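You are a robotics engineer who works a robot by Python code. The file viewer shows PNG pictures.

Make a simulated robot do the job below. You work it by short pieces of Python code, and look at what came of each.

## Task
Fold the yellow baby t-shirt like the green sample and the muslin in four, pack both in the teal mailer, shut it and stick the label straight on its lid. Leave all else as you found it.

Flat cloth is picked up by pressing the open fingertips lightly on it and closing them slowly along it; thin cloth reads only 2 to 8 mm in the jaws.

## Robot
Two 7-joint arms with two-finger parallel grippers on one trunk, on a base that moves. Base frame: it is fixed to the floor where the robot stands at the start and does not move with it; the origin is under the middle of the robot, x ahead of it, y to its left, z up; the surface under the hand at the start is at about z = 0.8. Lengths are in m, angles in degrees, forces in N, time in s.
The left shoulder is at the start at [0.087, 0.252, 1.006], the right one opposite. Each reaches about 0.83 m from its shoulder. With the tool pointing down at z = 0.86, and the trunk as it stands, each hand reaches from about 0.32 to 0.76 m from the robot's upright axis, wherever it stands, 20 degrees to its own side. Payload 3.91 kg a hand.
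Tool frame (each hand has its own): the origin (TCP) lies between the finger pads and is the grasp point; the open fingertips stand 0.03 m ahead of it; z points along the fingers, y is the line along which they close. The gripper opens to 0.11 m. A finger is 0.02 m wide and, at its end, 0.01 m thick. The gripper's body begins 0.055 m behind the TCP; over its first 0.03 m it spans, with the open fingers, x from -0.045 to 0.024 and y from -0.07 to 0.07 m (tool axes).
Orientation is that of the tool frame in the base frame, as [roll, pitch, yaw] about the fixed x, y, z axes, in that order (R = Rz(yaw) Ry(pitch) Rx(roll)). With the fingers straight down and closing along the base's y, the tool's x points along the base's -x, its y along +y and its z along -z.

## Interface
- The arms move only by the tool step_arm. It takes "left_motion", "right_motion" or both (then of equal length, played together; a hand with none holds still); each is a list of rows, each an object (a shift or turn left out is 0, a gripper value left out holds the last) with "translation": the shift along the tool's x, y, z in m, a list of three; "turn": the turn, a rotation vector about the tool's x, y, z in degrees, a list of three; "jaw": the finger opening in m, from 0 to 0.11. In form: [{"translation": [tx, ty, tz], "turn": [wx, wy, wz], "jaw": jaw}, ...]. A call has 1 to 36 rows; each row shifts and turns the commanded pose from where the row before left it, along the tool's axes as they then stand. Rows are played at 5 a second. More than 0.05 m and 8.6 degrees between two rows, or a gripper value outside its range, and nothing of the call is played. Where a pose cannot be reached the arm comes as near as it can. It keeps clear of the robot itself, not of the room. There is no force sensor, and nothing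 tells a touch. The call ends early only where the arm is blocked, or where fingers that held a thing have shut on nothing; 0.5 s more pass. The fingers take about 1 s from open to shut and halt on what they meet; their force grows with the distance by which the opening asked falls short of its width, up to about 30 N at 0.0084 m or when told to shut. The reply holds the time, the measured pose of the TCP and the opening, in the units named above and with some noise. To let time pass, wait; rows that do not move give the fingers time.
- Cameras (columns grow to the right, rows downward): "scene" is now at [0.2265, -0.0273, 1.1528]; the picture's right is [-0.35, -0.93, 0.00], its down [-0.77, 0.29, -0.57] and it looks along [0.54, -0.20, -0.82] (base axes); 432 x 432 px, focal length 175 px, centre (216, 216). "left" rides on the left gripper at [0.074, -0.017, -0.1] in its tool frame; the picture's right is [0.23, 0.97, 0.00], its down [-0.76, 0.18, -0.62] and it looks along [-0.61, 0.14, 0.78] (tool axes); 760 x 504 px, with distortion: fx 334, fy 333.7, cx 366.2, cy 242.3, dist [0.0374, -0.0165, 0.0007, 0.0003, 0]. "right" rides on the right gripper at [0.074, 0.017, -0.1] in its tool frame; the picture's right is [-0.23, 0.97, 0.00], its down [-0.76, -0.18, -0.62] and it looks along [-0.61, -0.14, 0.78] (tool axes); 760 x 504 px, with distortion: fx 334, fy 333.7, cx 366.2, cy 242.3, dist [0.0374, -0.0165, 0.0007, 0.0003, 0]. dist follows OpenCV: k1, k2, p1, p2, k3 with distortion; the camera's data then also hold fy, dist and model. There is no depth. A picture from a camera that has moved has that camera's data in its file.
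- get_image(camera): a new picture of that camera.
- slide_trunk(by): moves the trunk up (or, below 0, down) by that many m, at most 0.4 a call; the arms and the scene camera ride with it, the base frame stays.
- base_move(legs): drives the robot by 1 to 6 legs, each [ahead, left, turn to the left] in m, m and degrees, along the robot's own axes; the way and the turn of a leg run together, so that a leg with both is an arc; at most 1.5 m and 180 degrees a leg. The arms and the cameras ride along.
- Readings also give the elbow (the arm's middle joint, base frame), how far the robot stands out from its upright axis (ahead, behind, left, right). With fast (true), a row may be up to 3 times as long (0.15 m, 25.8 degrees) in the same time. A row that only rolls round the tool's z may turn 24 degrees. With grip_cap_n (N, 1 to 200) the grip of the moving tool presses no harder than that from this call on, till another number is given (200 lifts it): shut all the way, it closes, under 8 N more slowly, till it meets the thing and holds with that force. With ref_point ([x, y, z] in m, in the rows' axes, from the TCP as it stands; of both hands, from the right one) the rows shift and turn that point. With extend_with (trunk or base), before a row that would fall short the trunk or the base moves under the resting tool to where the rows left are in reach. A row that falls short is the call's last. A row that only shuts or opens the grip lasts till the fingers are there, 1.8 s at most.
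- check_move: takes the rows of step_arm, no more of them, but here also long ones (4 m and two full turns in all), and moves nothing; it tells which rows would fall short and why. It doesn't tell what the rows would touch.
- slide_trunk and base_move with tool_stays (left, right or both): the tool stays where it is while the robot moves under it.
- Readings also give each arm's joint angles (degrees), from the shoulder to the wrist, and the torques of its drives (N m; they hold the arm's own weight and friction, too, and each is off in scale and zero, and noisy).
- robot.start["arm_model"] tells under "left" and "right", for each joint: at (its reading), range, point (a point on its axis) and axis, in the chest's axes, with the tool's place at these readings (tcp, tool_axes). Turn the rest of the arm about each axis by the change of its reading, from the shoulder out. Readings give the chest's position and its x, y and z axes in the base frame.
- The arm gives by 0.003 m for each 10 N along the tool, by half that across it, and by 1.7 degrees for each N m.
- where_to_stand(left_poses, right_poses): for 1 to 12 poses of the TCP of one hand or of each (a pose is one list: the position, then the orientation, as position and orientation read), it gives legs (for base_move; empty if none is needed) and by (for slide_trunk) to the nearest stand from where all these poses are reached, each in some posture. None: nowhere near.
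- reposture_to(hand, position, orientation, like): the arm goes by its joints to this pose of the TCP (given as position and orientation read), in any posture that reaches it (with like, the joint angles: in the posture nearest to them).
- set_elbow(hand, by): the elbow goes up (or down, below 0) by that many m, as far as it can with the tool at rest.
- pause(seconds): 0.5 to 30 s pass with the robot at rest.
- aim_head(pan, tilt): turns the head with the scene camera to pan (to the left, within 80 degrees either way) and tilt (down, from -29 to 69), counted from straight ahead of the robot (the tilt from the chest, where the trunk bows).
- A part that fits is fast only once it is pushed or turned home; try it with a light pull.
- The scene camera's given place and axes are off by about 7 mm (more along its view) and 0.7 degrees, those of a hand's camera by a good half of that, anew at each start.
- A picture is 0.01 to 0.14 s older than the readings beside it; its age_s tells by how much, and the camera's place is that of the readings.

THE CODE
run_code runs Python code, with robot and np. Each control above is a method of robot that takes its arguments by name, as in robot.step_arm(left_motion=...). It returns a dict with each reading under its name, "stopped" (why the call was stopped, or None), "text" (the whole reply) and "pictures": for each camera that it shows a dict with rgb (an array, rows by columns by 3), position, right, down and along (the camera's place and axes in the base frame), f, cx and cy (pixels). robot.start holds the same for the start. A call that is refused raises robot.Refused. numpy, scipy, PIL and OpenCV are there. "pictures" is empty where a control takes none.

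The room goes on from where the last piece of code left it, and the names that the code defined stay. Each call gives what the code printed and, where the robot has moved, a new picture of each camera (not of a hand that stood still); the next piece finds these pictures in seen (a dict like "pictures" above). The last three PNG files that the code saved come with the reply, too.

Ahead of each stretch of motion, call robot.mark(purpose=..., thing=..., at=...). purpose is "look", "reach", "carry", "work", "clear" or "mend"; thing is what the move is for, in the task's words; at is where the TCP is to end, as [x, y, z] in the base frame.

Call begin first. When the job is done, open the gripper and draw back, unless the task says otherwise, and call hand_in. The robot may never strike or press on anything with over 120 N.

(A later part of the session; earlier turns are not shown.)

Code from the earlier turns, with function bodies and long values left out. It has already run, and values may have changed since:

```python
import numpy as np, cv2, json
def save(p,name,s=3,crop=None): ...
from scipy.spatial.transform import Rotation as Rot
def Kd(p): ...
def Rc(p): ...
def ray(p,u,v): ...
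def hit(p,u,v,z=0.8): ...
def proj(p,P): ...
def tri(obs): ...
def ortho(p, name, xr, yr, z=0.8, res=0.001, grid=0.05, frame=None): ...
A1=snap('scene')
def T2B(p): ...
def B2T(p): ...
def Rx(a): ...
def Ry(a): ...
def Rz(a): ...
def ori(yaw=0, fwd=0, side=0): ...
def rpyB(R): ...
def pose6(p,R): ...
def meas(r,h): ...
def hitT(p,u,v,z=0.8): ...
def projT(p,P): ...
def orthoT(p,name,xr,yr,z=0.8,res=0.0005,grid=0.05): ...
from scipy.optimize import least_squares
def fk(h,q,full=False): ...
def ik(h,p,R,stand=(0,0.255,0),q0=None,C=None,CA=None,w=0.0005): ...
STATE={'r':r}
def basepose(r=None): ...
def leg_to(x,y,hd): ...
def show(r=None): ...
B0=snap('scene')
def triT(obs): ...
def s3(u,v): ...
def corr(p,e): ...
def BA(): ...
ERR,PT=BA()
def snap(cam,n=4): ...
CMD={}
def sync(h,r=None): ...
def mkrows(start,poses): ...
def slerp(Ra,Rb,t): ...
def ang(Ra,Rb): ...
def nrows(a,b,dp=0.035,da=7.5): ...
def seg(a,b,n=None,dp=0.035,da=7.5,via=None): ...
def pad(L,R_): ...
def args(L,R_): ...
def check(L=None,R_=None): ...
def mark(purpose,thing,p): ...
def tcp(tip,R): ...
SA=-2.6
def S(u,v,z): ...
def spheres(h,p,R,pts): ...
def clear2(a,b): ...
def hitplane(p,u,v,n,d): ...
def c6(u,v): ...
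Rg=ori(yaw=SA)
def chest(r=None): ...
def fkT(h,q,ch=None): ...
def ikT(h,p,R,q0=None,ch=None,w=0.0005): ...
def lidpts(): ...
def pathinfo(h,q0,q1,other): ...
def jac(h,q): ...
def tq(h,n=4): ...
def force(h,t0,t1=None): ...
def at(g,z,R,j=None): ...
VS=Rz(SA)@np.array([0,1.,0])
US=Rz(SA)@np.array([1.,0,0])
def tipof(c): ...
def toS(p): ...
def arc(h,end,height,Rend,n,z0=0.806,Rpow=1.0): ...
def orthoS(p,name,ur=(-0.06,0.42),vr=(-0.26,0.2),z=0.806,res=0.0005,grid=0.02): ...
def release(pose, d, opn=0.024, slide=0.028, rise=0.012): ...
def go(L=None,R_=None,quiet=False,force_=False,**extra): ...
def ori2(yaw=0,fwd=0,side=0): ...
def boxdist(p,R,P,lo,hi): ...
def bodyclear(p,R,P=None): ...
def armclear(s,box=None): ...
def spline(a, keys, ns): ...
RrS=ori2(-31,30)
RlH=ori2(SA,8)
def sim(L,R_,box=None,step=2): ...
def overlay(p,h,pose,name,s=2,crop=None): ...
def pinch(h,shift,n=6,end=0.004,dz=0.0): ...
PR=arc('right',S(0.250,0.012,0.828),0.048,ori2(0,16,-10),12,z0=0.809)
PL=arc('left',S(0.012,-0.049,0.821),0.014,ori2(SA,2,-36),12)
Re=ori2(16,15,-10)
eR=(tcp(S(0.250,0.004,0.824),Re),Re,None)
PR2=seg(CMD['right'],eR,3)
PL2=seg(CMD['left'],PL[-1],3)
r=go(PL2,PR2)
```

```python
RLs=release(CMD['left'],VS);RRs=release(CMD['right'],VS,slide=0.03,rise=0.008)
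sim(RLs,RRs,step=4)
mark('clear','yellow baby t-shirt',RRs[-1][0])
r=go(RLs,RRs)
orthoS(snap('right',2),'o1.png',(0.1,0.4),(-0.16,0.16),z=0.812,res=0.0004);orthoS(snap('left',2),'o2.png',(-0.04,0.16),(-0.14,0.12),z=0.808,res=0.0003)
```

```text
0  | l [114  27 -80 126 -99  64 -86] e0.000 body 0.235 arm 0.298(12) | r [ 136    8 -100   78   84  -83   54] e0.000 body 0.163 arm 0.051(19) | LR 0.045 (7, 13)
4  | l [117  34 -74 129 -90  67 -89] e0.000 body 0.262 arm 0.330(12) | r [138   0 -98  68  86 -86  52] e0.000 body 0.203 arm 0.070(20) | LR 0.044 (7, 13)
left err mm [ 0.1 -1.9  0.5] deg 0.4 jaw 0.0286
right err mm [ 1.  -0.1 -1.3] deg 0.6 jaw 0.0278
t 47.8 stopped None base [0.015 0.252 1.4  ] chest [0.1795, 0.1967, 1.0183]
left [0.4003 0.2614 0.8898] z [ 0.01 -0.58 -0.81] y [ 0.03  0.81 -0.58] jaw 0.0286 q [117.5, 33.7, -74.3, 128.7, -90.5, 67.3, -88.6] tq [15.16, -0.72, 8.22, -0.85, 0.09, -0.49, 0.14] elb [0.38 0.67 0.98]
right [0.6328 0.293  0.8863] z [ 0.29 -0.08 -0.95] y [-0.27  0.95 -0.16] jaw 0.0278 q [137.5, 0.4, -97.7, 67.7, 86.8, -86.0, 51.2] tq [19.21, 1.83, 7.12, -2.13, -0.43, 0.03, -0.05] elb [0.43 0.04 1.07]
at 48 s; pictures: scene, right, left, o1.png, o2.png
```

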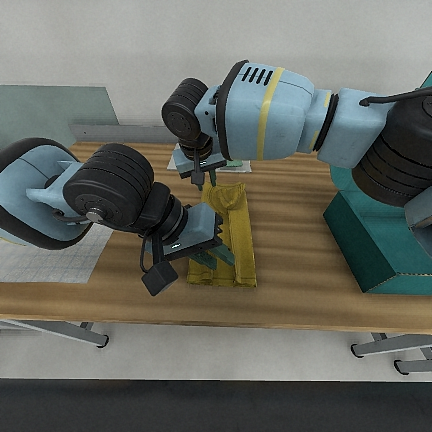

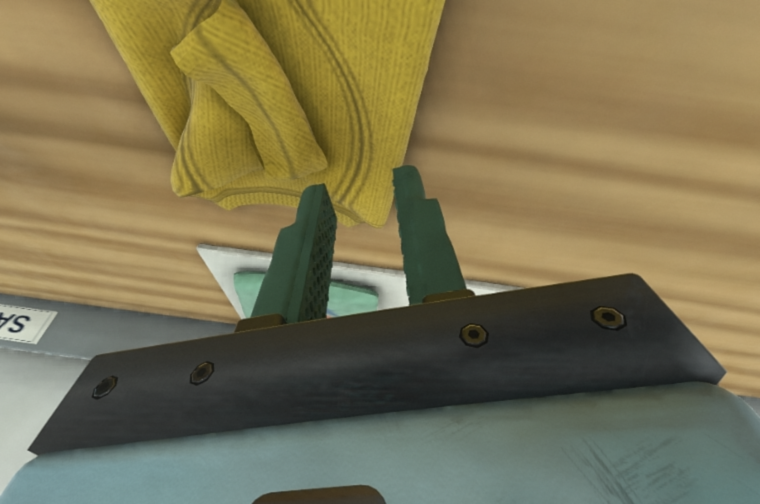

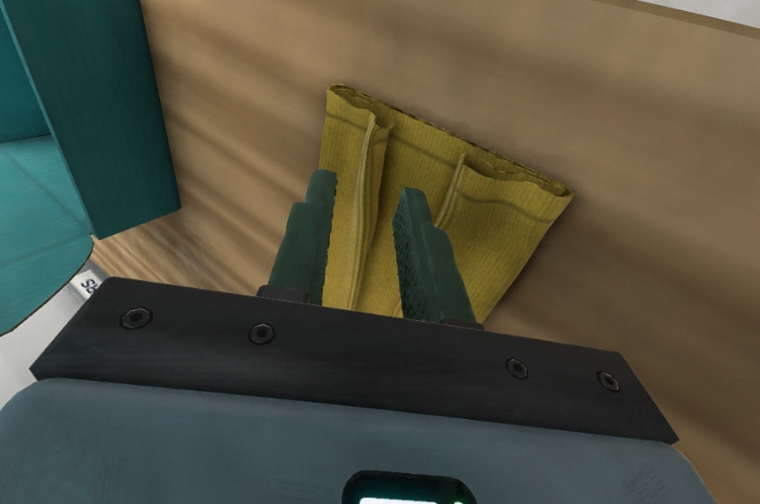

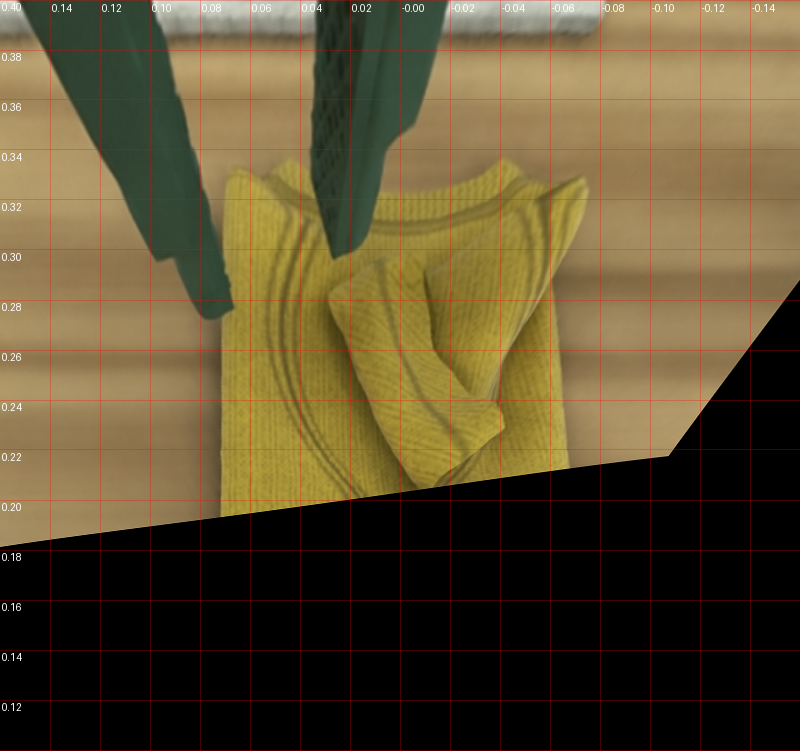

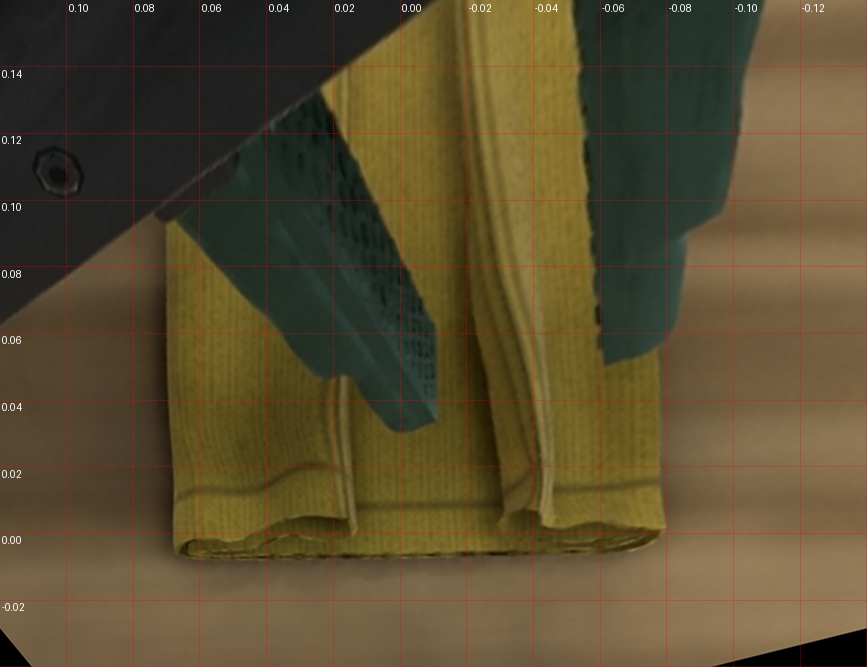

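```python
gL=S(0.305,0.055,0.8);gR=S(0.303,-0.050,0.8)
for rt in (0,6,12):
  Rr=ori2(90+SA,rt);pr=tcp(gR+[0,0,0.009],Rr);q,e,a,pts=ikT('right',pr,Rr,q0=[135,0,-98,50,88,-88,-45],w=0.002);sR=spheres('right',*fkT('right',q))
  b=armclear(sR);print('right',rt,q.round(),round(e,4),'arm',b,'body',bodyclear(pr,Rr))
  for lt in (20,28,35):
    Rl=ori2(90+SA,-lt);pl=tcp(gL+[0,0,0.011],Rl);q,e,a,pts=ikT('left',pl,Rl,q0=[130,10,-95,50,-85,90,-55],w=0.002);sL=spheres('left',*fkT('left',q))
    print('   left',lt,q.round(),round(e,4),clear2(sL,sR))
```

```text
right 0 [129.   7. -94.  48.  95. -90. -45.] 0.0 arm (np.float64(-0.002), (6, 420)) body 0.146
   left 20 [125.   6. -86.  42. -77.  82. -58.] 0.0 (np.float64(0.004), (13, 12))
   left 28 [122.   9. -82.  45. -73.  79. -61.] 0.0 (np.float64(0.027), (13, 12))
   left 35 [120.  12. -79.  47. -70.  76. -63.] 0.0 (np.float64(0.047), (13, 15))
right 6 [128.  11. -92.  52.  97. -86. -45.] 0.0 arm (np.float64(-0.023), (6, 420)) body 0.133
   left 20 [125.   6. -86.  42. -77.  82. -58.] 0.0 (np.float64(0.021), (13, 12))
   left 28 [122.   9. -82.  45. -73.  79. -61.] 0.0 (np.float64(0.044), (13, 12))
   left 35 [120.  12. -79.  47. -70.  76. -63.] 0.0 (np.float64(0.064), (13, 12))
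right 12 [127.  15. -89.  55.  99. -83. -46.] 0.0 arm (np.float64(-0.04), (6, 390)) body 0.121
   left 20 [125.   6. -86.  42. -77.  82. -58.] 0.0 (np.float64(0.037), (13, 12))
   left 28 [122.   9. -82.  45. -73.  79. -61.] 0.0 (np.float64(0.06), (13, 12))
   left 35 [120.  12. -79.  47. -70.  76. -63.] 0.0 (np.float64(0.077), (0, 0))
at 48 s; pictures: none, as the robot has not moved
```

```python
def ik_sw(h,p,R,q0,q3):
    q=np.array(q0,float);q[2]=q3
    C,CA=chest();pc=CA.T@(np.array(p)-C);Rcx=CA.T@R
    def f(x):
        P,A=fk(h,x);return np.r_[(P-pc)*100,Rot.from_matrix(A@Rcx.T).as_rotvec()*20,(x[2]-q3)*0.1]
    s=least_squares(f,q);return s.x,np.linalg.norm(s.fun[:6])
for yaw,ft in ((90+SA,0),(90+SA,-6),(60,0),(60,10),(45,15),(30,20),(15,25),(0,25)):
  Rr=ori2(yaw,ft);pr=tcp(gR+[0,0,0.009],Rr)
  for q3 in (-97,-115,-130):
    q,e=ik_sw('right',pr,Rr,[135,0,-98,50,88,-88,40-yaw],q3);f=fkT('right',q);sR=spheres('right',*f)
    out=[]
    for ly,lt in ((90+SA,-32),(-45,22),(-30,25)):
        Rl=ori2(ly,lt);pl=tcp(gL+[0,0,0.011],Rl);ql,e2,a,pts=ikT('left',pl,Rl,q0=[130,10,-95,50,-85,90,-130+ly],w=0.002);out.append((float(clear2(spheres('left',*fkT('left',ql)),sR)[0]),int(ql[6])))
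    print(round(yaw),ft,q.round(),f[2][3].round(2),'arm',float(armclear(sR)[0]),out)
```

```text
87 0 [130.   7. -97.  48.  98. -89. -45.] [ 0.44 -0.    1.03] arm -0.001 [(0.039, -61), (0.021, -170), (0.011, -150)]
87 0 [ 137.    5. -115.   48.  115.  -81.  -47.] [0.44 0.01 1.06] arm 0.005 [(0.039, -61), (0.021, -170), (0.011, -150)]
87 0 [ 143.    1. -130.   48.  131.  -75.  -51.] [0.43 0.02 1.09] arm 0.015 [(0.039, -61), (0.021, -170), (0.011, -150)]
87 -6 [130.   2. -97.  43.  94. -93. -46.] [0.44 0.02 1.03] arm 0.017 [(0.018, -61), (0.01, -170), (-0.0, -150)]
87 -6 [ 136.    1. -115.   43.  112.  -86.  -47.] [0.44 0.03 1.06] arm 0.025 [(0.018, -61), (0.01, -170), (-0.0, -150)]
87 -6 [ 141.   -3. -130.   43.  127.  -81.  -50.] [0.43 0.05 1.08] arm 0.037 [(0.018, -61), (0.01, -170), (-0.0, -150)]
60 0 [130.   7. -97.  48.  98. -89. -18.] [ 0.44 -0.    1.03] arm -0.001 [(0.039, -61), (0.003, -170), (-0.007, -150)]
60 0 [ 137.    5. -115.   48.  115.  -81.  -20.] [0.44 0.01 1.06] arm 0.005 [(0.039, -61), (0.003, -170), (-0.007, -150)]
60 0 [ 143.    1. -130.   48.  131.  -75.  -24.] [0.43 0.02 1.09] arm 0.015 [(0.039, -61), (0.003, -170), (-0.007, -150)]
60 10 [131.  16. -97.  61. 100. -78. -14.] [ 0.44 -0.05  1.03] arm -0.03 [(0.065, -61), (0.017, -170), (0.007, -150)]
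60 10 [ 140.   13. -115.   61.  116.  -69.  -17.] [ 0.43 -0.04  1.08] arm -0.024 [(0.065, -61), (0.017, -170), (0.007, -150)]
60 10 [ 146.    9. -130.   61.  131.  -62.  -22.] [ 0.43 -0.02  1.11] arm -0.012 [(0.065, -61), (0.017, -170), (0.007, -150)]
45 15 [131.  20. -97.  70.  95. -72.   6.] [ 0.43 -0.08  1.03] arm -0.027 [(0.064, -61), (0.013, -170), (0.002, -150)]
45 15 [ 141.   17. -115.   70.  110.  -62.    4.] [ 0.43 -0.06  1.08] arm -0.022 [(0.064, -61), (0.013, -170), (0.002, -150)]
45 15 [ 148.   12. -130.   70.  126.  -54.   -1.] [ 0.42 -0.04  1.12] arm -0.012 [(0.064, -61), (0.013, -170), (0.002, -150)]
30 20 [131.  23. -97.  78.  87. -68.  28.] [ 0.43 -0.09  1.03] arm -0.02 [(0.062, -61), (0.006, -170), (-0.004, -150)]
30 20 [ 142.   20. -115.   78.  100.  -57.   28.] [ 0.42 -0.08  1.09] arm -0.015 [(0.062, -61), (0.006, -170), (-0.004, -150)]
30 20 [ 150.   15. -130.   78.  115.  -47.   24.] [ 0.42 -0.05  1.13] arm -0.005 [(0.062, -61), (0.006, -170), (-0.004, -150)]
15 25 [130.  23. -97.  84.  76. -69.  51.] [ 0.43 -0.1   1.03] arm -0.003 [(0.058, -61), (-0.003, -170), (-0.013, -150)]
15 25 [ 142.   20. -115.   84.   88.  -57.   53.] [ 0.42 -0.08  1.09] arm 0.002 [(0.058, -61), (-0.003, -170), (-0.013, -150)]
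15 25 [ 151.   15. -130.   84.  100.  -46.   52.] [ 0.41 -0.05  1.13] arm 0.012 [(0.058, -61), (-0.003, -170), (-0.013, -150)]
0 25 [130.  20. -97.  83.  72. -75.  68.] [ 0.43 -0.08  1.03] arm 0.007 [(0.044, -61), (-0.013, -170), (-0.023, -150)]
0 25 [ 142.   17. -115.   83.   85.  -63.   70.] [ 0.43 -0.06  1.09] arm 0.014 [(0.044, -61), (-0.013, -170), (-0.023, -150)]
0 25 [ 151.   11. -130.   83.   97.  -51.   70.] [ 0.42 -0.03  1.13] arm 0.028 [(0.044, -61), (-0.013, -170), (-0.023, -150)]
at 48 s; pictures: none, as the robot has not moved
```

```python
def chest_at(x,y,hd):
    C,CA=chest();b=basepose();Rb=Rz(b[2]);Cl=Rb.T@(C-[b[0],b[1],0]);CAl=Rb.T@CA
    return Rz(hd)@Cl+[x,y,0],Rz(hd)@CAl
for stand in ((0.015,0.252,1.4),(0.02,0.33,0),(0.02,0.33,-8),(0.02,0.37,-8),(0.03,0.40,-12)):
    ch=chest_at(*stand);print(stand)
    for u,z in ((0.304,0.81),(0.03,0.83)):
      for rt,lt in ((0,30),):
        Rr=ori2(90+SA,rt);pr=tcp(S(u,-0.05,z),Rr);q,e,a,pts=ikT('right',pr,Rr,q0=[135,0,-100,50,95,-88,-45],ch=ch,w=0.002);sR=spheres('right',*fkT('right',q,ch))
        Rl=ori2(90+SA,-lt);pl=tcp(S(u,0.055,z),Rl);ql,el,a,pts=ikT('left',pl,Rl,q0=[130,10,-95,50,-85,90,-55],ch=ch,w=0.002);sL=spheres('left',*fkT('left',ql,ch))
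        print('  ',u,'R',q.round(),round(e,3),'arm',float(armclear(sR)[0]),'L',ql.round(),round(el,3),'LR',float(clear2(sL,sR)[0]))
```

```text
(0.015, 0.252, 1.4)
   0.304 R [131.   6. -98.  48.  99. -88. -45.] 0.0 arm -0.001 L [121.  11. -81.  46. -73.  78. -61.] 0.0 LR 0.033
   0.03 R [141.  26. -98. 121. 102. -82.   8.] 0.0 arm 0.101 L [123.  42. -85. 126. -84.  65. -11.] 0.0 LR 0.033
(0.02, 0.33, 0)
   0.304 R [132.  16. -99.  56.  99. -88. -48.] 0.0 arm 0.005 L [122.   3. -82.  42. -74.  75. -57.] 0.0 LR 0.033
   0.03 R [142.  39. -99. 128. 101. -83.   1.] 0.0 arm 0.122 L [121.  29. -82. 123. -91.  67.   0.] 0.0 LR 0.033
(0.02, 0.33, -8)
   0.304 R [130.  -3. -97.  34.  99. -89. -59.] 0.0 arm 0.034 L [121.  20. -83.  61. -75.  72. -47.] 0.0 LR 0.033
   0.03 R [140.  28. -98. 120. 101. -83.  -4.] 0.0 arm 0.136 L [121.  40. -82. 130. -93.  66.   6.] 0.0 LR 0.033
(0.02, 0.37, -8)
   0.304 R [130.   3. -98.  39.  99. -89. -60.] 0.0 arm 0.036 L [121.  14. -83.  55. -76.  72. -47.] 0.0 LR 0.033
   0.03 R [141.  35. -98. 123. 101. -84.  -9.] 0.0 arm 0.134 L [119.  32. -81. 126. -95.  68.   9.] 0.0 LR 0.033
(0.03, 0.4, -12)
   0.304 R [130.  -0. -97.  34.  99. -89. -65.] 0.0 arm 0.049 L [121.  19. -83.  62. -77.  69. -40.] 0.0 LR 0.033
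   0.03 R [140.  35. -98. 122. 101. -84. -14.] 0.0 arm 0.135 L [118.  31. -80. 128. -99.  70.  16.] 0.0 LR 0.033
at 48 s; pictures: none, as the robot has not moved
```

```python
B0c=corr(B0,ERR['s']);A1c=corr(A1,ERR['s'])
for uv in ((308,1025),(1068,1052),(1202,1103)): print(hitT(B0c,*s3(*uv),0.02).round(2))
print(hitT(A1c,*s3(492,850),0.02).round(2),STATE['r']['stands out'])
leg=leg_to(0.02,0.36,-10);print(leg)
mark('reach','yellow baby t-shirt',tcp(gR+[0,0,0.05],Rg))
def base(legs,**k):
    r=robot.base_move(legs=legs,**k);STATE['r']=r;sync('left');sync('right');show(r);return r
r=base([leg])
E0=snap('scene',4);orthoS(E0,'o1.png')
```

```text
[0.36 0.85 0.02]
[ 0.37 -0.49  0.02]
[ 0.31 -0.67  0.02]
[0.36 0.85 0.02] [0.65, 0.32, 0.48, 0.31]
[-0.002912038461704252, 0.10837764893520052, -11.399999999999999]
t 49.2 stopped None base [  0.022   0.355 -10.3  ] chest [0.2207, 0.2805, 1.0181]
left [0.4002 0.291  0.8895] z [-0.11 -0.58 -0.81] y [ 0.19  0.79 -0.58] jaw 0.0286 q [117.5, 33.7, -74.3, 128.7, -90.6, 67.2, -88.6] tq [15.44, -0.82, 8.54, -0.64, 0.06, -0.52, 0.18] elb [0.47 0.7  0.97]
right [0.6345 0.2755 0.886 ] z [ 0.26 -0.14 -0.95] y [-0.08  0.98 -0.17] jaw 0.0278 q [137.5, 0.5, -97.7, 67.8, 86.7, -85.9, 51.2] tq [19.28, 2.2, 7.11, -2.0, -0.33, -0.05, -0.02] elb [0.39 0.06 1.07]
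at 49 s; pictures: scene, right, left, o1.png
```

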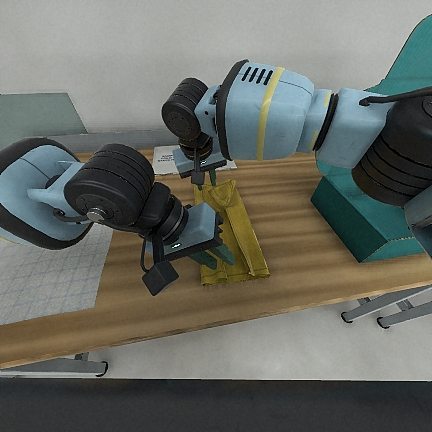

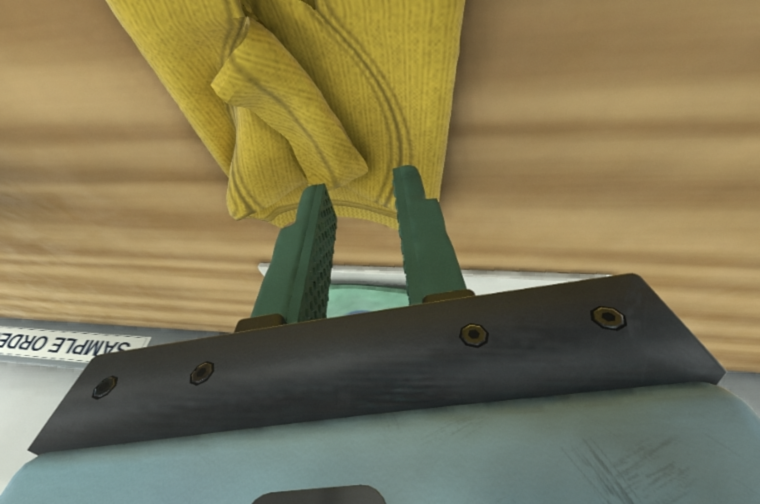

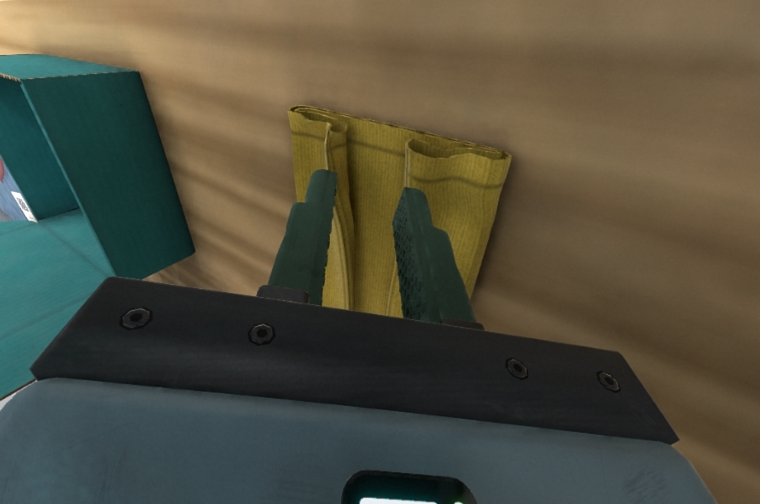

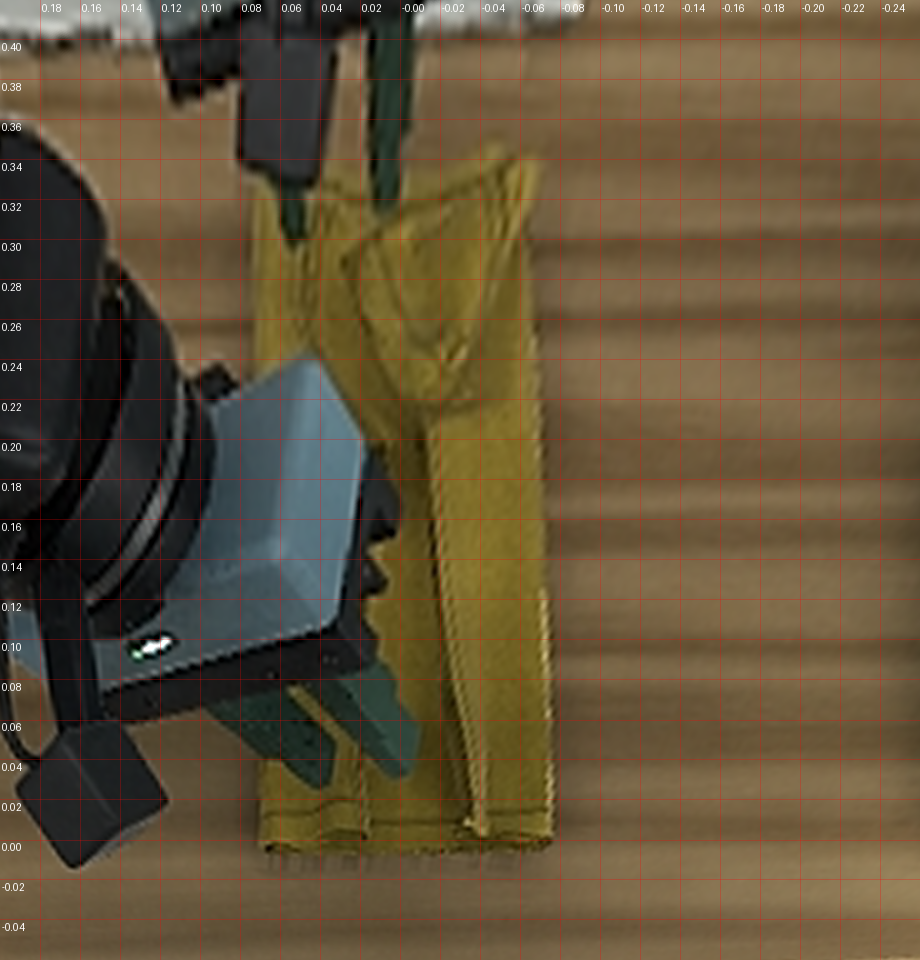

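```python
Rr3=ori2(90+SA,0);Rl3=ori2(90+SA,-30)
gL=S(0.304,0.056,0.8);gR=S(0.303,-0.050,0.8)
preR=at(gR,0.858,Rr3,0.038);preL=(tcp(gL+[0,0.008,0.05],Rl3),Rl3,0.038)
PR=seg(CMD['right'],preR,13,via=[0.66,0.19,0.91])
PL=seg(CMD['left'],preL,15,via=[0.52,0.42,0.93])
sim(PL,PR);check(PL,PR)
```

```text
0  | l [118  37 -73 128 -88  68 -86] e0.000 body 0.285 arm 0.353(12) | r [137   2 -97  68  88 -86  43] e0.000 body 0.175 arm 0.101(19) | LR 0.04 (4, 13)
2  | l [118  42 -72 125 -84  69 -81] e0.000 body 0.299 arm 0.365(12) | r [137   5 -96  66  89 -85  26] e0.000 body 0.154 arm 0.082(18) | LR 0.066 (4, 13)
4  | l [118  44 -71 119 -81  70 -75] e0.000 body 0.312 arm 0.362(13) | r [136   7 -94  63  92 -86   9] e0.000 body 0.146 arm 0.064(18) | LR 0.076 (4, 11)
6  | l [119  44 -72 113 -79  72 -68] e0.000 body 0.310 arm 0.337(13) | r [135   6 -93  58  93 -88  -9] e0.000 body 0.151 arm 0.051(18) | LR 0.081 (4, 11)
8  | l [120  41 -73 104 -79  73 -61] e0.000 body 0.311 arm 0.311(13) | r [135   5 -93  51  95 -90 -26] e0.000 body 0.158 arm 0.042(18) | LR 0.095 (4, 11)
10  | l [121  37 -75  94 -78  74 -54] e0.000 body 0.317 arm 0.287(13) | r [134   1 -92  41  96 -92 -45] e0.000 body 0.154 arm 0.040(18) | LR 0.093 (13, 11)
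12  | l [122  30 -76  80 -78  75 -47] e0.000 body 0.325 arm 0.269(13) | r [133  -6 -92  26  96 -95 -66] e0.000 body 0.141 arm 0.051(18) | LR 0.069 (13, 15)
14  | l [123  21 -77  62 -78  77 -43] e0.000 body 0.303 arm 0.263(13) | r [133  -6 -92  26  96 -95 -66] e0.000 body 0.141 arm 0.051(18) | LR 0.041 (13, 12)
CHECK: every row is in reach
at 49 s; pictures: scene
```

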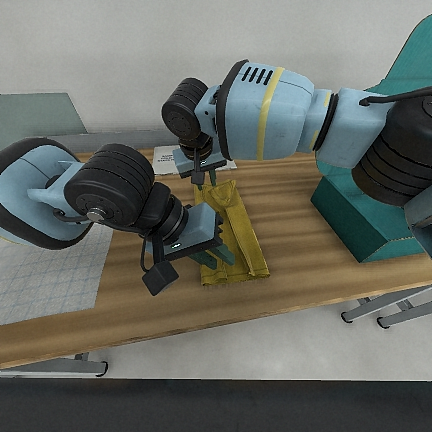

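```python
mark('reach','yellow baby t-shirt',preR[0])
r=go(PL,PR)
T0={h:np.array(STATE['r'][h+'_joint torques']) for h in ('left','right')}
FL=snap('left',2);FR_=snap('right',2)
overlay(FL,'left',at(gL,0.812,Rl3,0.038),'o1.png',crop=(100,0,650,330))
overlay(FR_,'right',at(gR,0.809,Rr3,0.038),'o2.png',crop=(100,0,650,330))
orthoS(FR_,'o3.png',(0.16,0.4),(-0.16,0.16),z=0.810,res=0.0004)
```

```text
left err mm [-0.3 -1.5 -0.4] deg 0.5 jaw 0.0374
right err mm [ 0.  -0.8 -0.5] deg 0.3 jaw 0.0379
t 52.7 stopped None base [  0.022   0.355 -10.3  ] chest [0.2203, 0.2791, 1.0172]
left [0.6951 0.3116 0.8756] z [-0.03 -0.5  -0.87] y [-1.    0.05  0.01] jaw 0.0374 q [122.0, 20.5, -76.2, 61.6, -78.3, 77.5, -43.2] tq [23.13, -0.18, 7.86, 0.52, 0.37, -0.34, 0.19] elb [0.48 0.62 0.99]
right [0.689  0.1835 0.8875] z [-0.  0. -1.] y [-1.    0.05  0.  ] jaw 0.0379 q [132.5, -5.9, -91.2, 25.6, 94.9, -95.6, -65.6] tq [22.37, 1.7, 3.45, -0.42, -0.09, 0.03, 0.04] elb [0.39 0.1  1.05]
at 53 s; pictures: scene, right, left, o1.png, o2.png, o3.png
```

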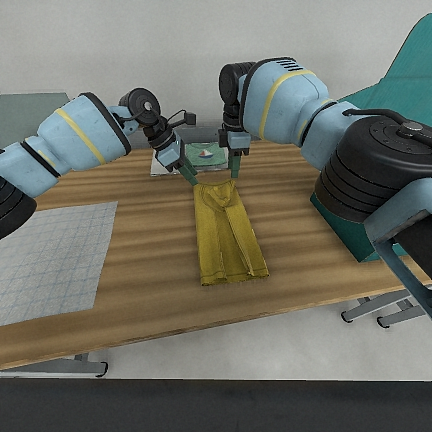

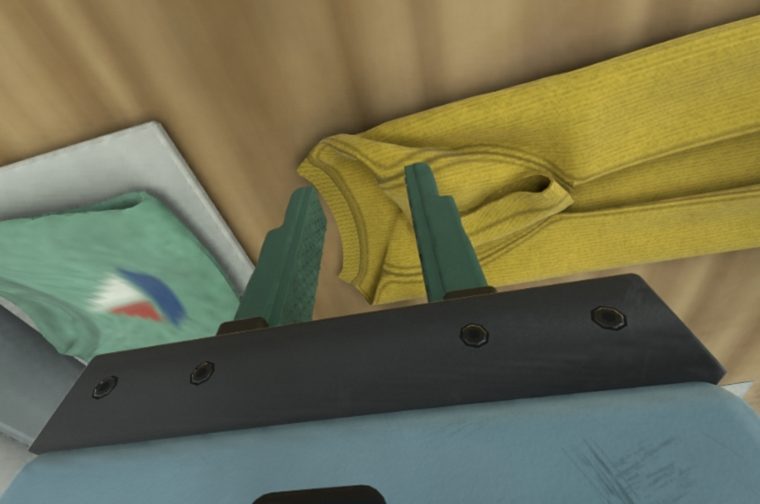

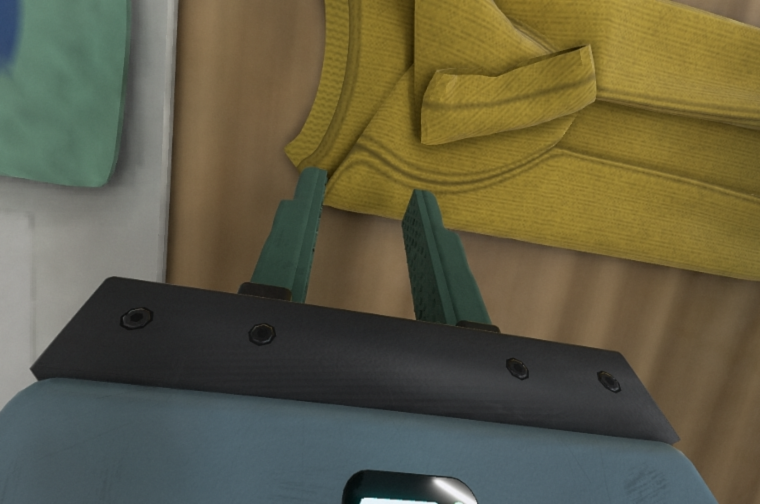

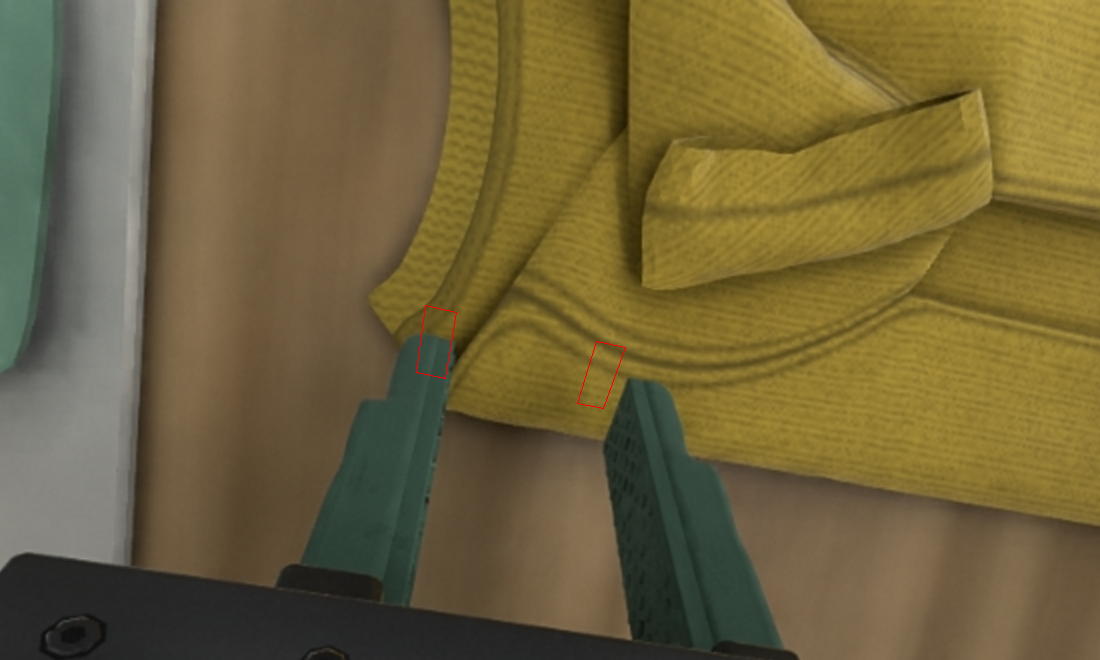

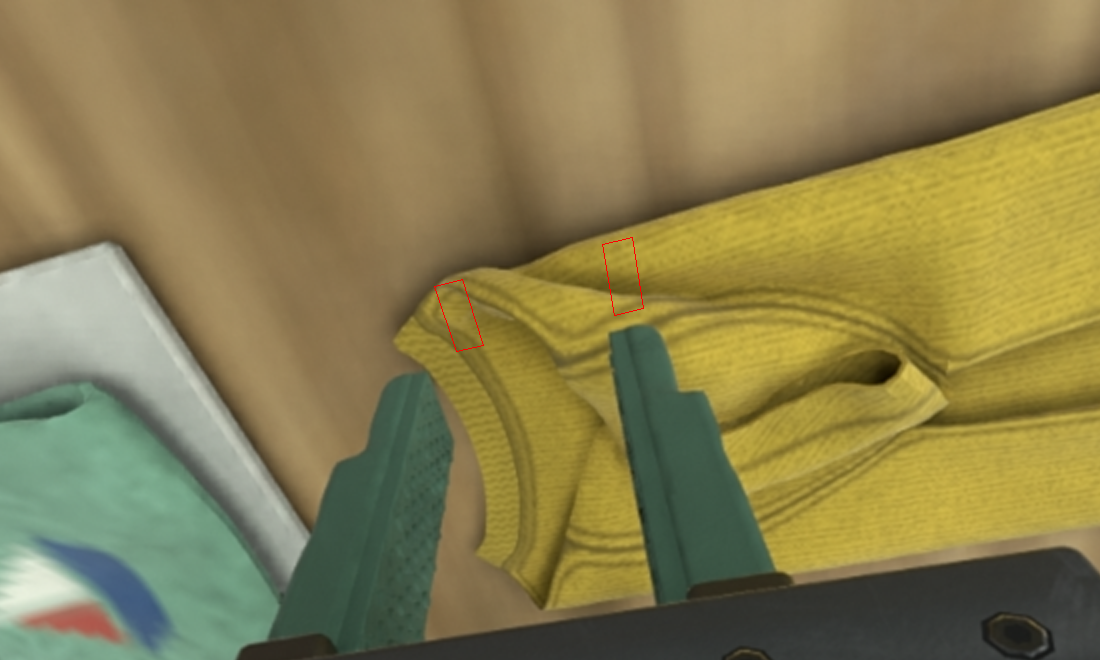

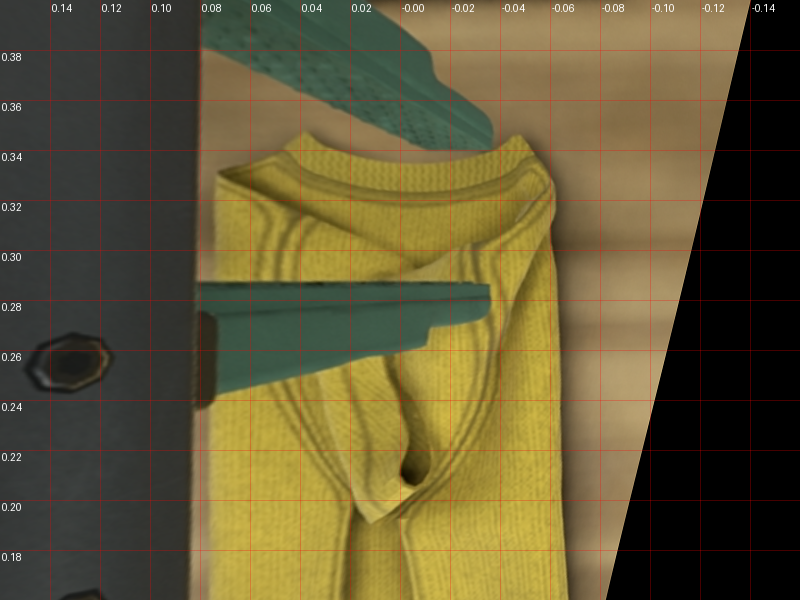

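```python
gL=S(0.304,0.050,0.8);gR=S(0.303,-0.047,0.8)
mark('reach','yellow baby t-shirt',at(gR,0.803,Rr3)[0])
r=go(seg(CMD['left'],at(gL,0.820,Rl3),2)+[at(gL,0.812,Rl3),at(gL,0.8075,Rl3)],seg(CMD['right'],at(gR,0.817,Rr3),2)+[at(gR,0.808,Rr3),at(gR,0.8035,Rr3)],quiet=True)
F={h:force(h,T0[h]) for h in T0};E={h:(meas(r,h)[0]-CMD[h][0])[2] for h in T0};print(F,E)
if all(0.0012<e<0.006 for e in E.values()):
    mark('work','yellow baby t-shirt',CMD['right'][0]-US*0.017)
    r=go(pinch('left',-US,n=7,end=0.005,dz=min(0,E['left']-0.0035)),pinch('right',-US,n=7,end=0.005,dz=min(0,E['right']-0.0035)))
    for h in CMD: print(toS(tipof(meas(r,h))))
```

```text
left err mm [ 0.1 -0.6  6.7] deg 0.5 jaw 0.0374
right err mm [-0.9 -0.9  2.4] deg 0.1 jaw 0.0379
{'left': np.float64(12.4), 'right': np.float64(3.3)} {'left': np.float64(0.006719237886466778), 'right': np.float64(0.0023999999999999577)}
at 54 s; pictures: scene, right, left
```

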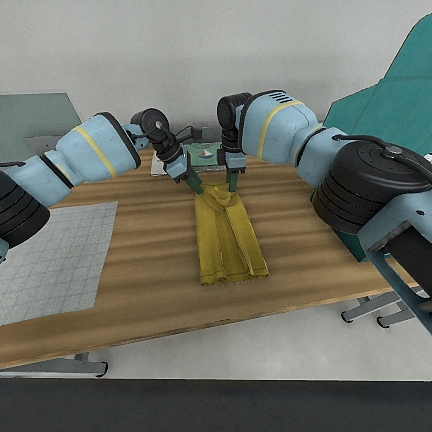

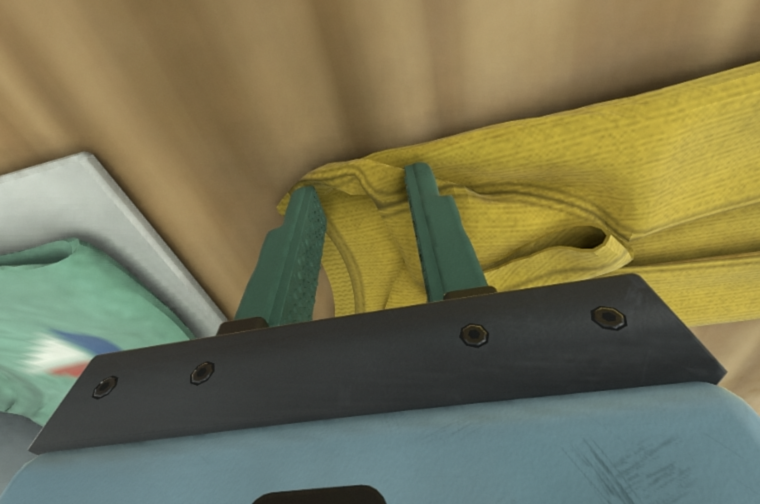

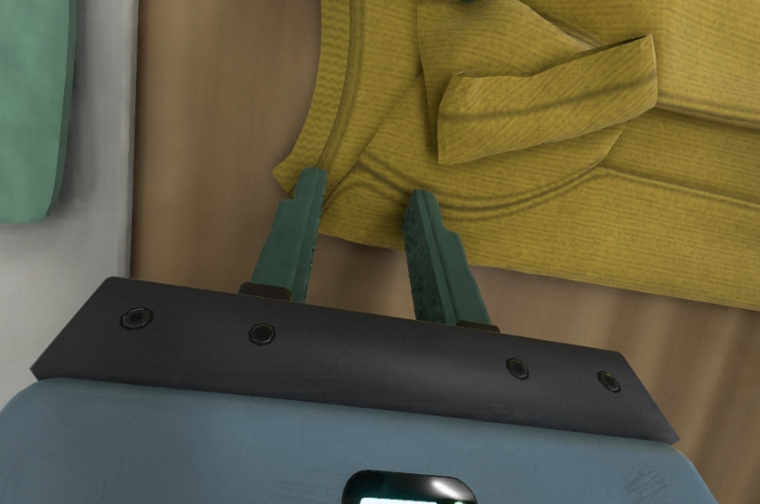

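```python
def rotv(axis,deg): return Rot.from_rotvec(np.array(axis,float)/np.linalg.norm(axis)*np.radians(deg)).as_matrix()
def pinch2(h,shift,R,z,n=7,end=0.005):
    t=tipof(CMD[h]);t[2]=z;j=CMD[h][2];out=[]
    for i in range(1,n+1):
        jj=j+(end-j)*i/n;out.append((tcp(t+np.array(shift)*(j-jj)/2,R),R,jj))
    out.append((out[-1][0],R,0.0));return out
Rl3b=rotv(VS,2.5)@Rl3;Rr3b=rotv(VS,2.5)@Rr3;print(Rr3b[:,2],Rr3b[:,1])
mark('work','yellow baby t-shirt',CMD['right'][0]-US*0.017)
r=go(pinch2('left',-US,Rl3b,0.8085),pinch2('right',-US,Rr3b,0.801))
for h in CMD: print(toS(tipof(meas(r,h))))
```

```text
[-0.04357448  0.00197871 -0.99904822] [-0.99801977  0.04531981  0.04361939]
left err mm [ 0.6 -1.1  5.6] deg 0.6 jaw 0.007
right err mm [-0.3 -0.9  4.2] deg 0.3 jaw 0.005
t 60.2 stopped None base [  0.022   0.355 -10.3  ] chest [0.2192, 0.2801, 1.0186]
left [0.6804 0.2987 0.8401] z [-0.06 -0.51 -0.86] y [-1.    0.05  0.04] jaw 0.007 q [118.3, 20.2, -76.9, 63.8, -79.2, 74.6, -41.3] tq [16.26, -0.64, 4.45, 0.62, 0.08, 0.93, 0.19] elb [0.48 0.62 0.97]
right [0.6736 0.1871 0.8352] z [-0.04  0.   -1.  ] y [-1.    0.04  0.04] jaw 0.005 q [128.2, -1.4, -93.8, 36.2, 96.0, -92.0, -60.2] tq [17.17, 0.8, 3.07, -0.5, 0.01, -0.43, 0.0] elb [0.39 0.07 1.02]
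[0.28831495 0.04864801 0.81427773]
[ 0.28637691 -0.04790902  0.80522211]
at 60 s; pictures: scene, right, left
```

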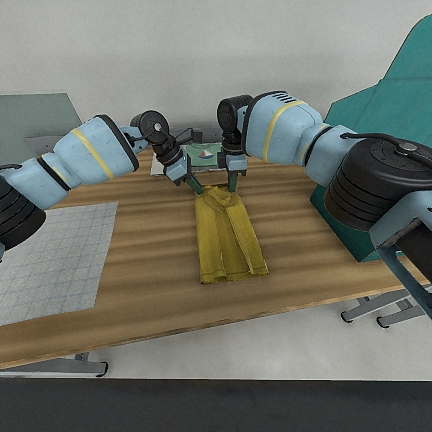

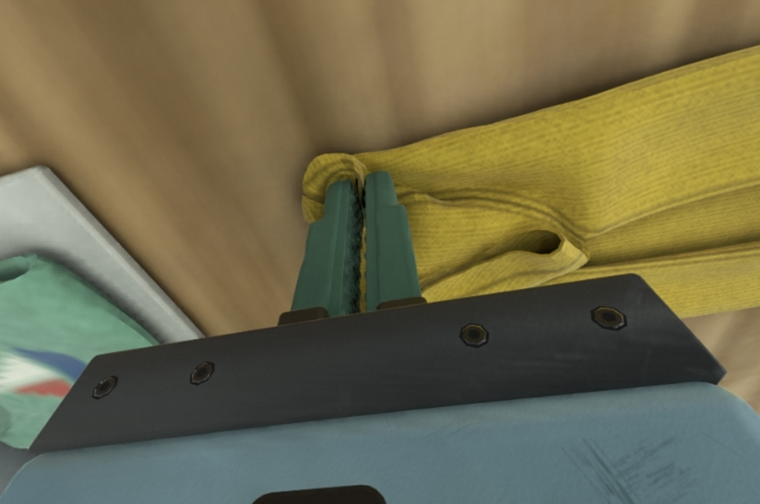

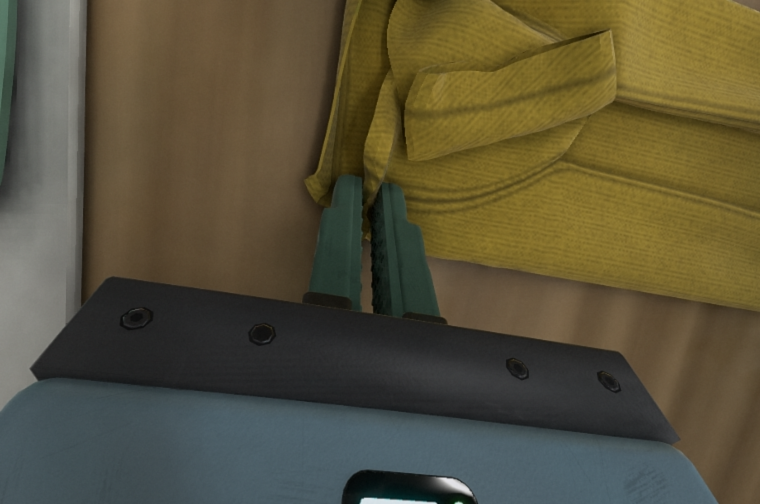

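```python
tilt=25
PL=arc('left',S(0.034,0.051,0.833),0.082,rotv(VS,-tilt)@Rl3,18,z0=0.814)
PR=arc('right',S(0.034,-0.049,0.829),0.085,rotv(VS,-tilt)@Rr3,18,z0=0.807)
sim(PL,PR)
RLs=release(PL[-1],-US,opn=0.028);RRs=release(PR[-1],-US,opn=0.028)
check(PL+RLs,PR+RRs)
```

```text
0  | l [120  21 -77  67 -80  75 -39] e0.000 body 0.292 arm 0.243(13) | r [130   1 -93  42  96 -92 -57] e0.000 body 0.144 arm 0.039(18) | LR 0.025 (13, 15)
2  | l [122  25 -77  76 -82  74 -33] e0.000 body 0.288 arm 0.236(13) | r [133   8 -92  57  96 -92 -49] e0.000 body 0.142 arm 0.037(18) | LR 0.025 (13, 15)
4  | l [124  28 -76  87 -84  73 -26] e0.000 body 0.286 arm 0.231(13) | r [136  14 -91  71  95 -91 -40] e0.000 body 0.142 arm 0.048(17) | LR 0.026 (13, 12)
6  | l [125  32 -76  98 -87  73 -18] e0.000 body 0.286 arm 0.231(13) | r [138  19 -90  85  95 -91 -32] e0.000 body 0.142 arm 0.064(13) | LR 0.026 (13, 12)
8  | l [126  34 -76 109 -91  72 -10] e0.000 body 0.286 arm 0.240(13) | r [140  24 -90  98  94 -90 -24] e0.000 body 0.142 arm 0.095(13) | LR 0.027 (13, 12)
10  | l [127  36 -77 119 -96  72  -1] e0.000 body 0.290 arm 0.256(13) | r [141  28 -89 109  92 -89 -16] e0.000 body 0.149 arm 0.130(17) | LR 0.027 (13, 12)
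12  | l [ 126   36  -78  128 -102   72    7] e0.000 body 0.299 arm 0.277(13) | r [141  30 -89 120  89 -88  -8] e0.000 body 0.166 arm 0.150(21) | LR 0.027 (13, 12)
14  | l [ 125   35  -80  135 -110   74   14] e0.000 body 0.311 arm 0.298(13) | r [140  32 -91 129  84 -88   0] e0.000 body 0.187 arm 0.145(21) | LR 0.028 (13, 12)
16  | l [ 122   34  -83  140 -120   76   19] e0.000 body 0.323 arm 0.315(13) | r [138  32 -93 135  77 -87   7] e0.000 body 0.205 arm 0.130(20) | LR 0.028 (13, 12)
17  | l [ 120   34  -85  142 -125   76   21] e0.000 body 0.328 arm 0.321(13) | r [136  32 -95 138  72 -87  10] e0.000 body 0.213 arm 0.117(20) | LR 0.028 (13, 12)
CHECK: left hand would fall short: row 21, 22, 23 (row 21: joint 4 at its end (1 is at the shoulder); short by 0.012 m and 0.0 degrees; the last pose is in reach with the trunk moved by 0.15 m; with extend_with the robot looks for a place from which the rows are in reach)
right hand would fall short: row 22 (row 22: joint 4 at its end (1 is at the shoulder); short by 0.005 m and 0.0 degrees; the last pose is in reach with the trunk moved by -0.05 m; with extend_with the robot looks for a place from which the rows are in reach)
at 60 s; pictures: scene
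```

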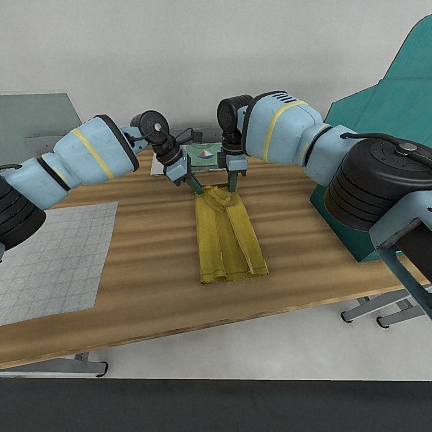

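```python
tilt=20
PL=arc('left',S(0.036,0.051,0.834),0.082,rotv(VS,-tilt)@Rl3,18,z0=0.814)
PR=arc('right',S(0.036,-0.049,0.830),0.085,rotv(VS,-tilt)@Rr3,18,z0=0.807)
mark('work','yellow baby t-shirt',PR[-1][0])
r=go(PL[:16],PR[:16])
save(snap('scene',4),'a1.png',6,(140,150,320,310))
```

```text
left err mm [-0.6 -0.5  0.9] deg 0.1 jaw 0.006
right err mm [-0.4 -0.5  0.3] deg 0.2 jaw 0.0024
t 63.9 stopped None base [  0.022   0.355 -10.3  ] chest [0.2201, 0.2795, 1.0179]
left [0.4317 0.3116 0.8899] z [ 0.24 -0.51 -0.83] y [-0.95  0.04 -0.3 ] jaw 0.006 q [126.9, 35.7, -82.8, 135.3, -108.3, 70.8, 16.0] tq [14.88, -0.97, 8.13, -1.62, -0.18, -0.25, 0.11] elb [0.46 0.71 1.02]
right [0.4255 0.1969 0.8901] z [ 0.3  -0.01 -0.95] y [-0.95  0.04 -0.3 ] jaw 0.0024 q [139.9, 31.8, -91.5, 128.9, 86.1, -87.0, 0.1] tq [13.99, 0.65, 7.32, -1.92, -0.28, -0.17, -0.06] elb [ 0.32 -0.1   1.08]
at 64 s; pictures: scene, right, left, a1.png
```

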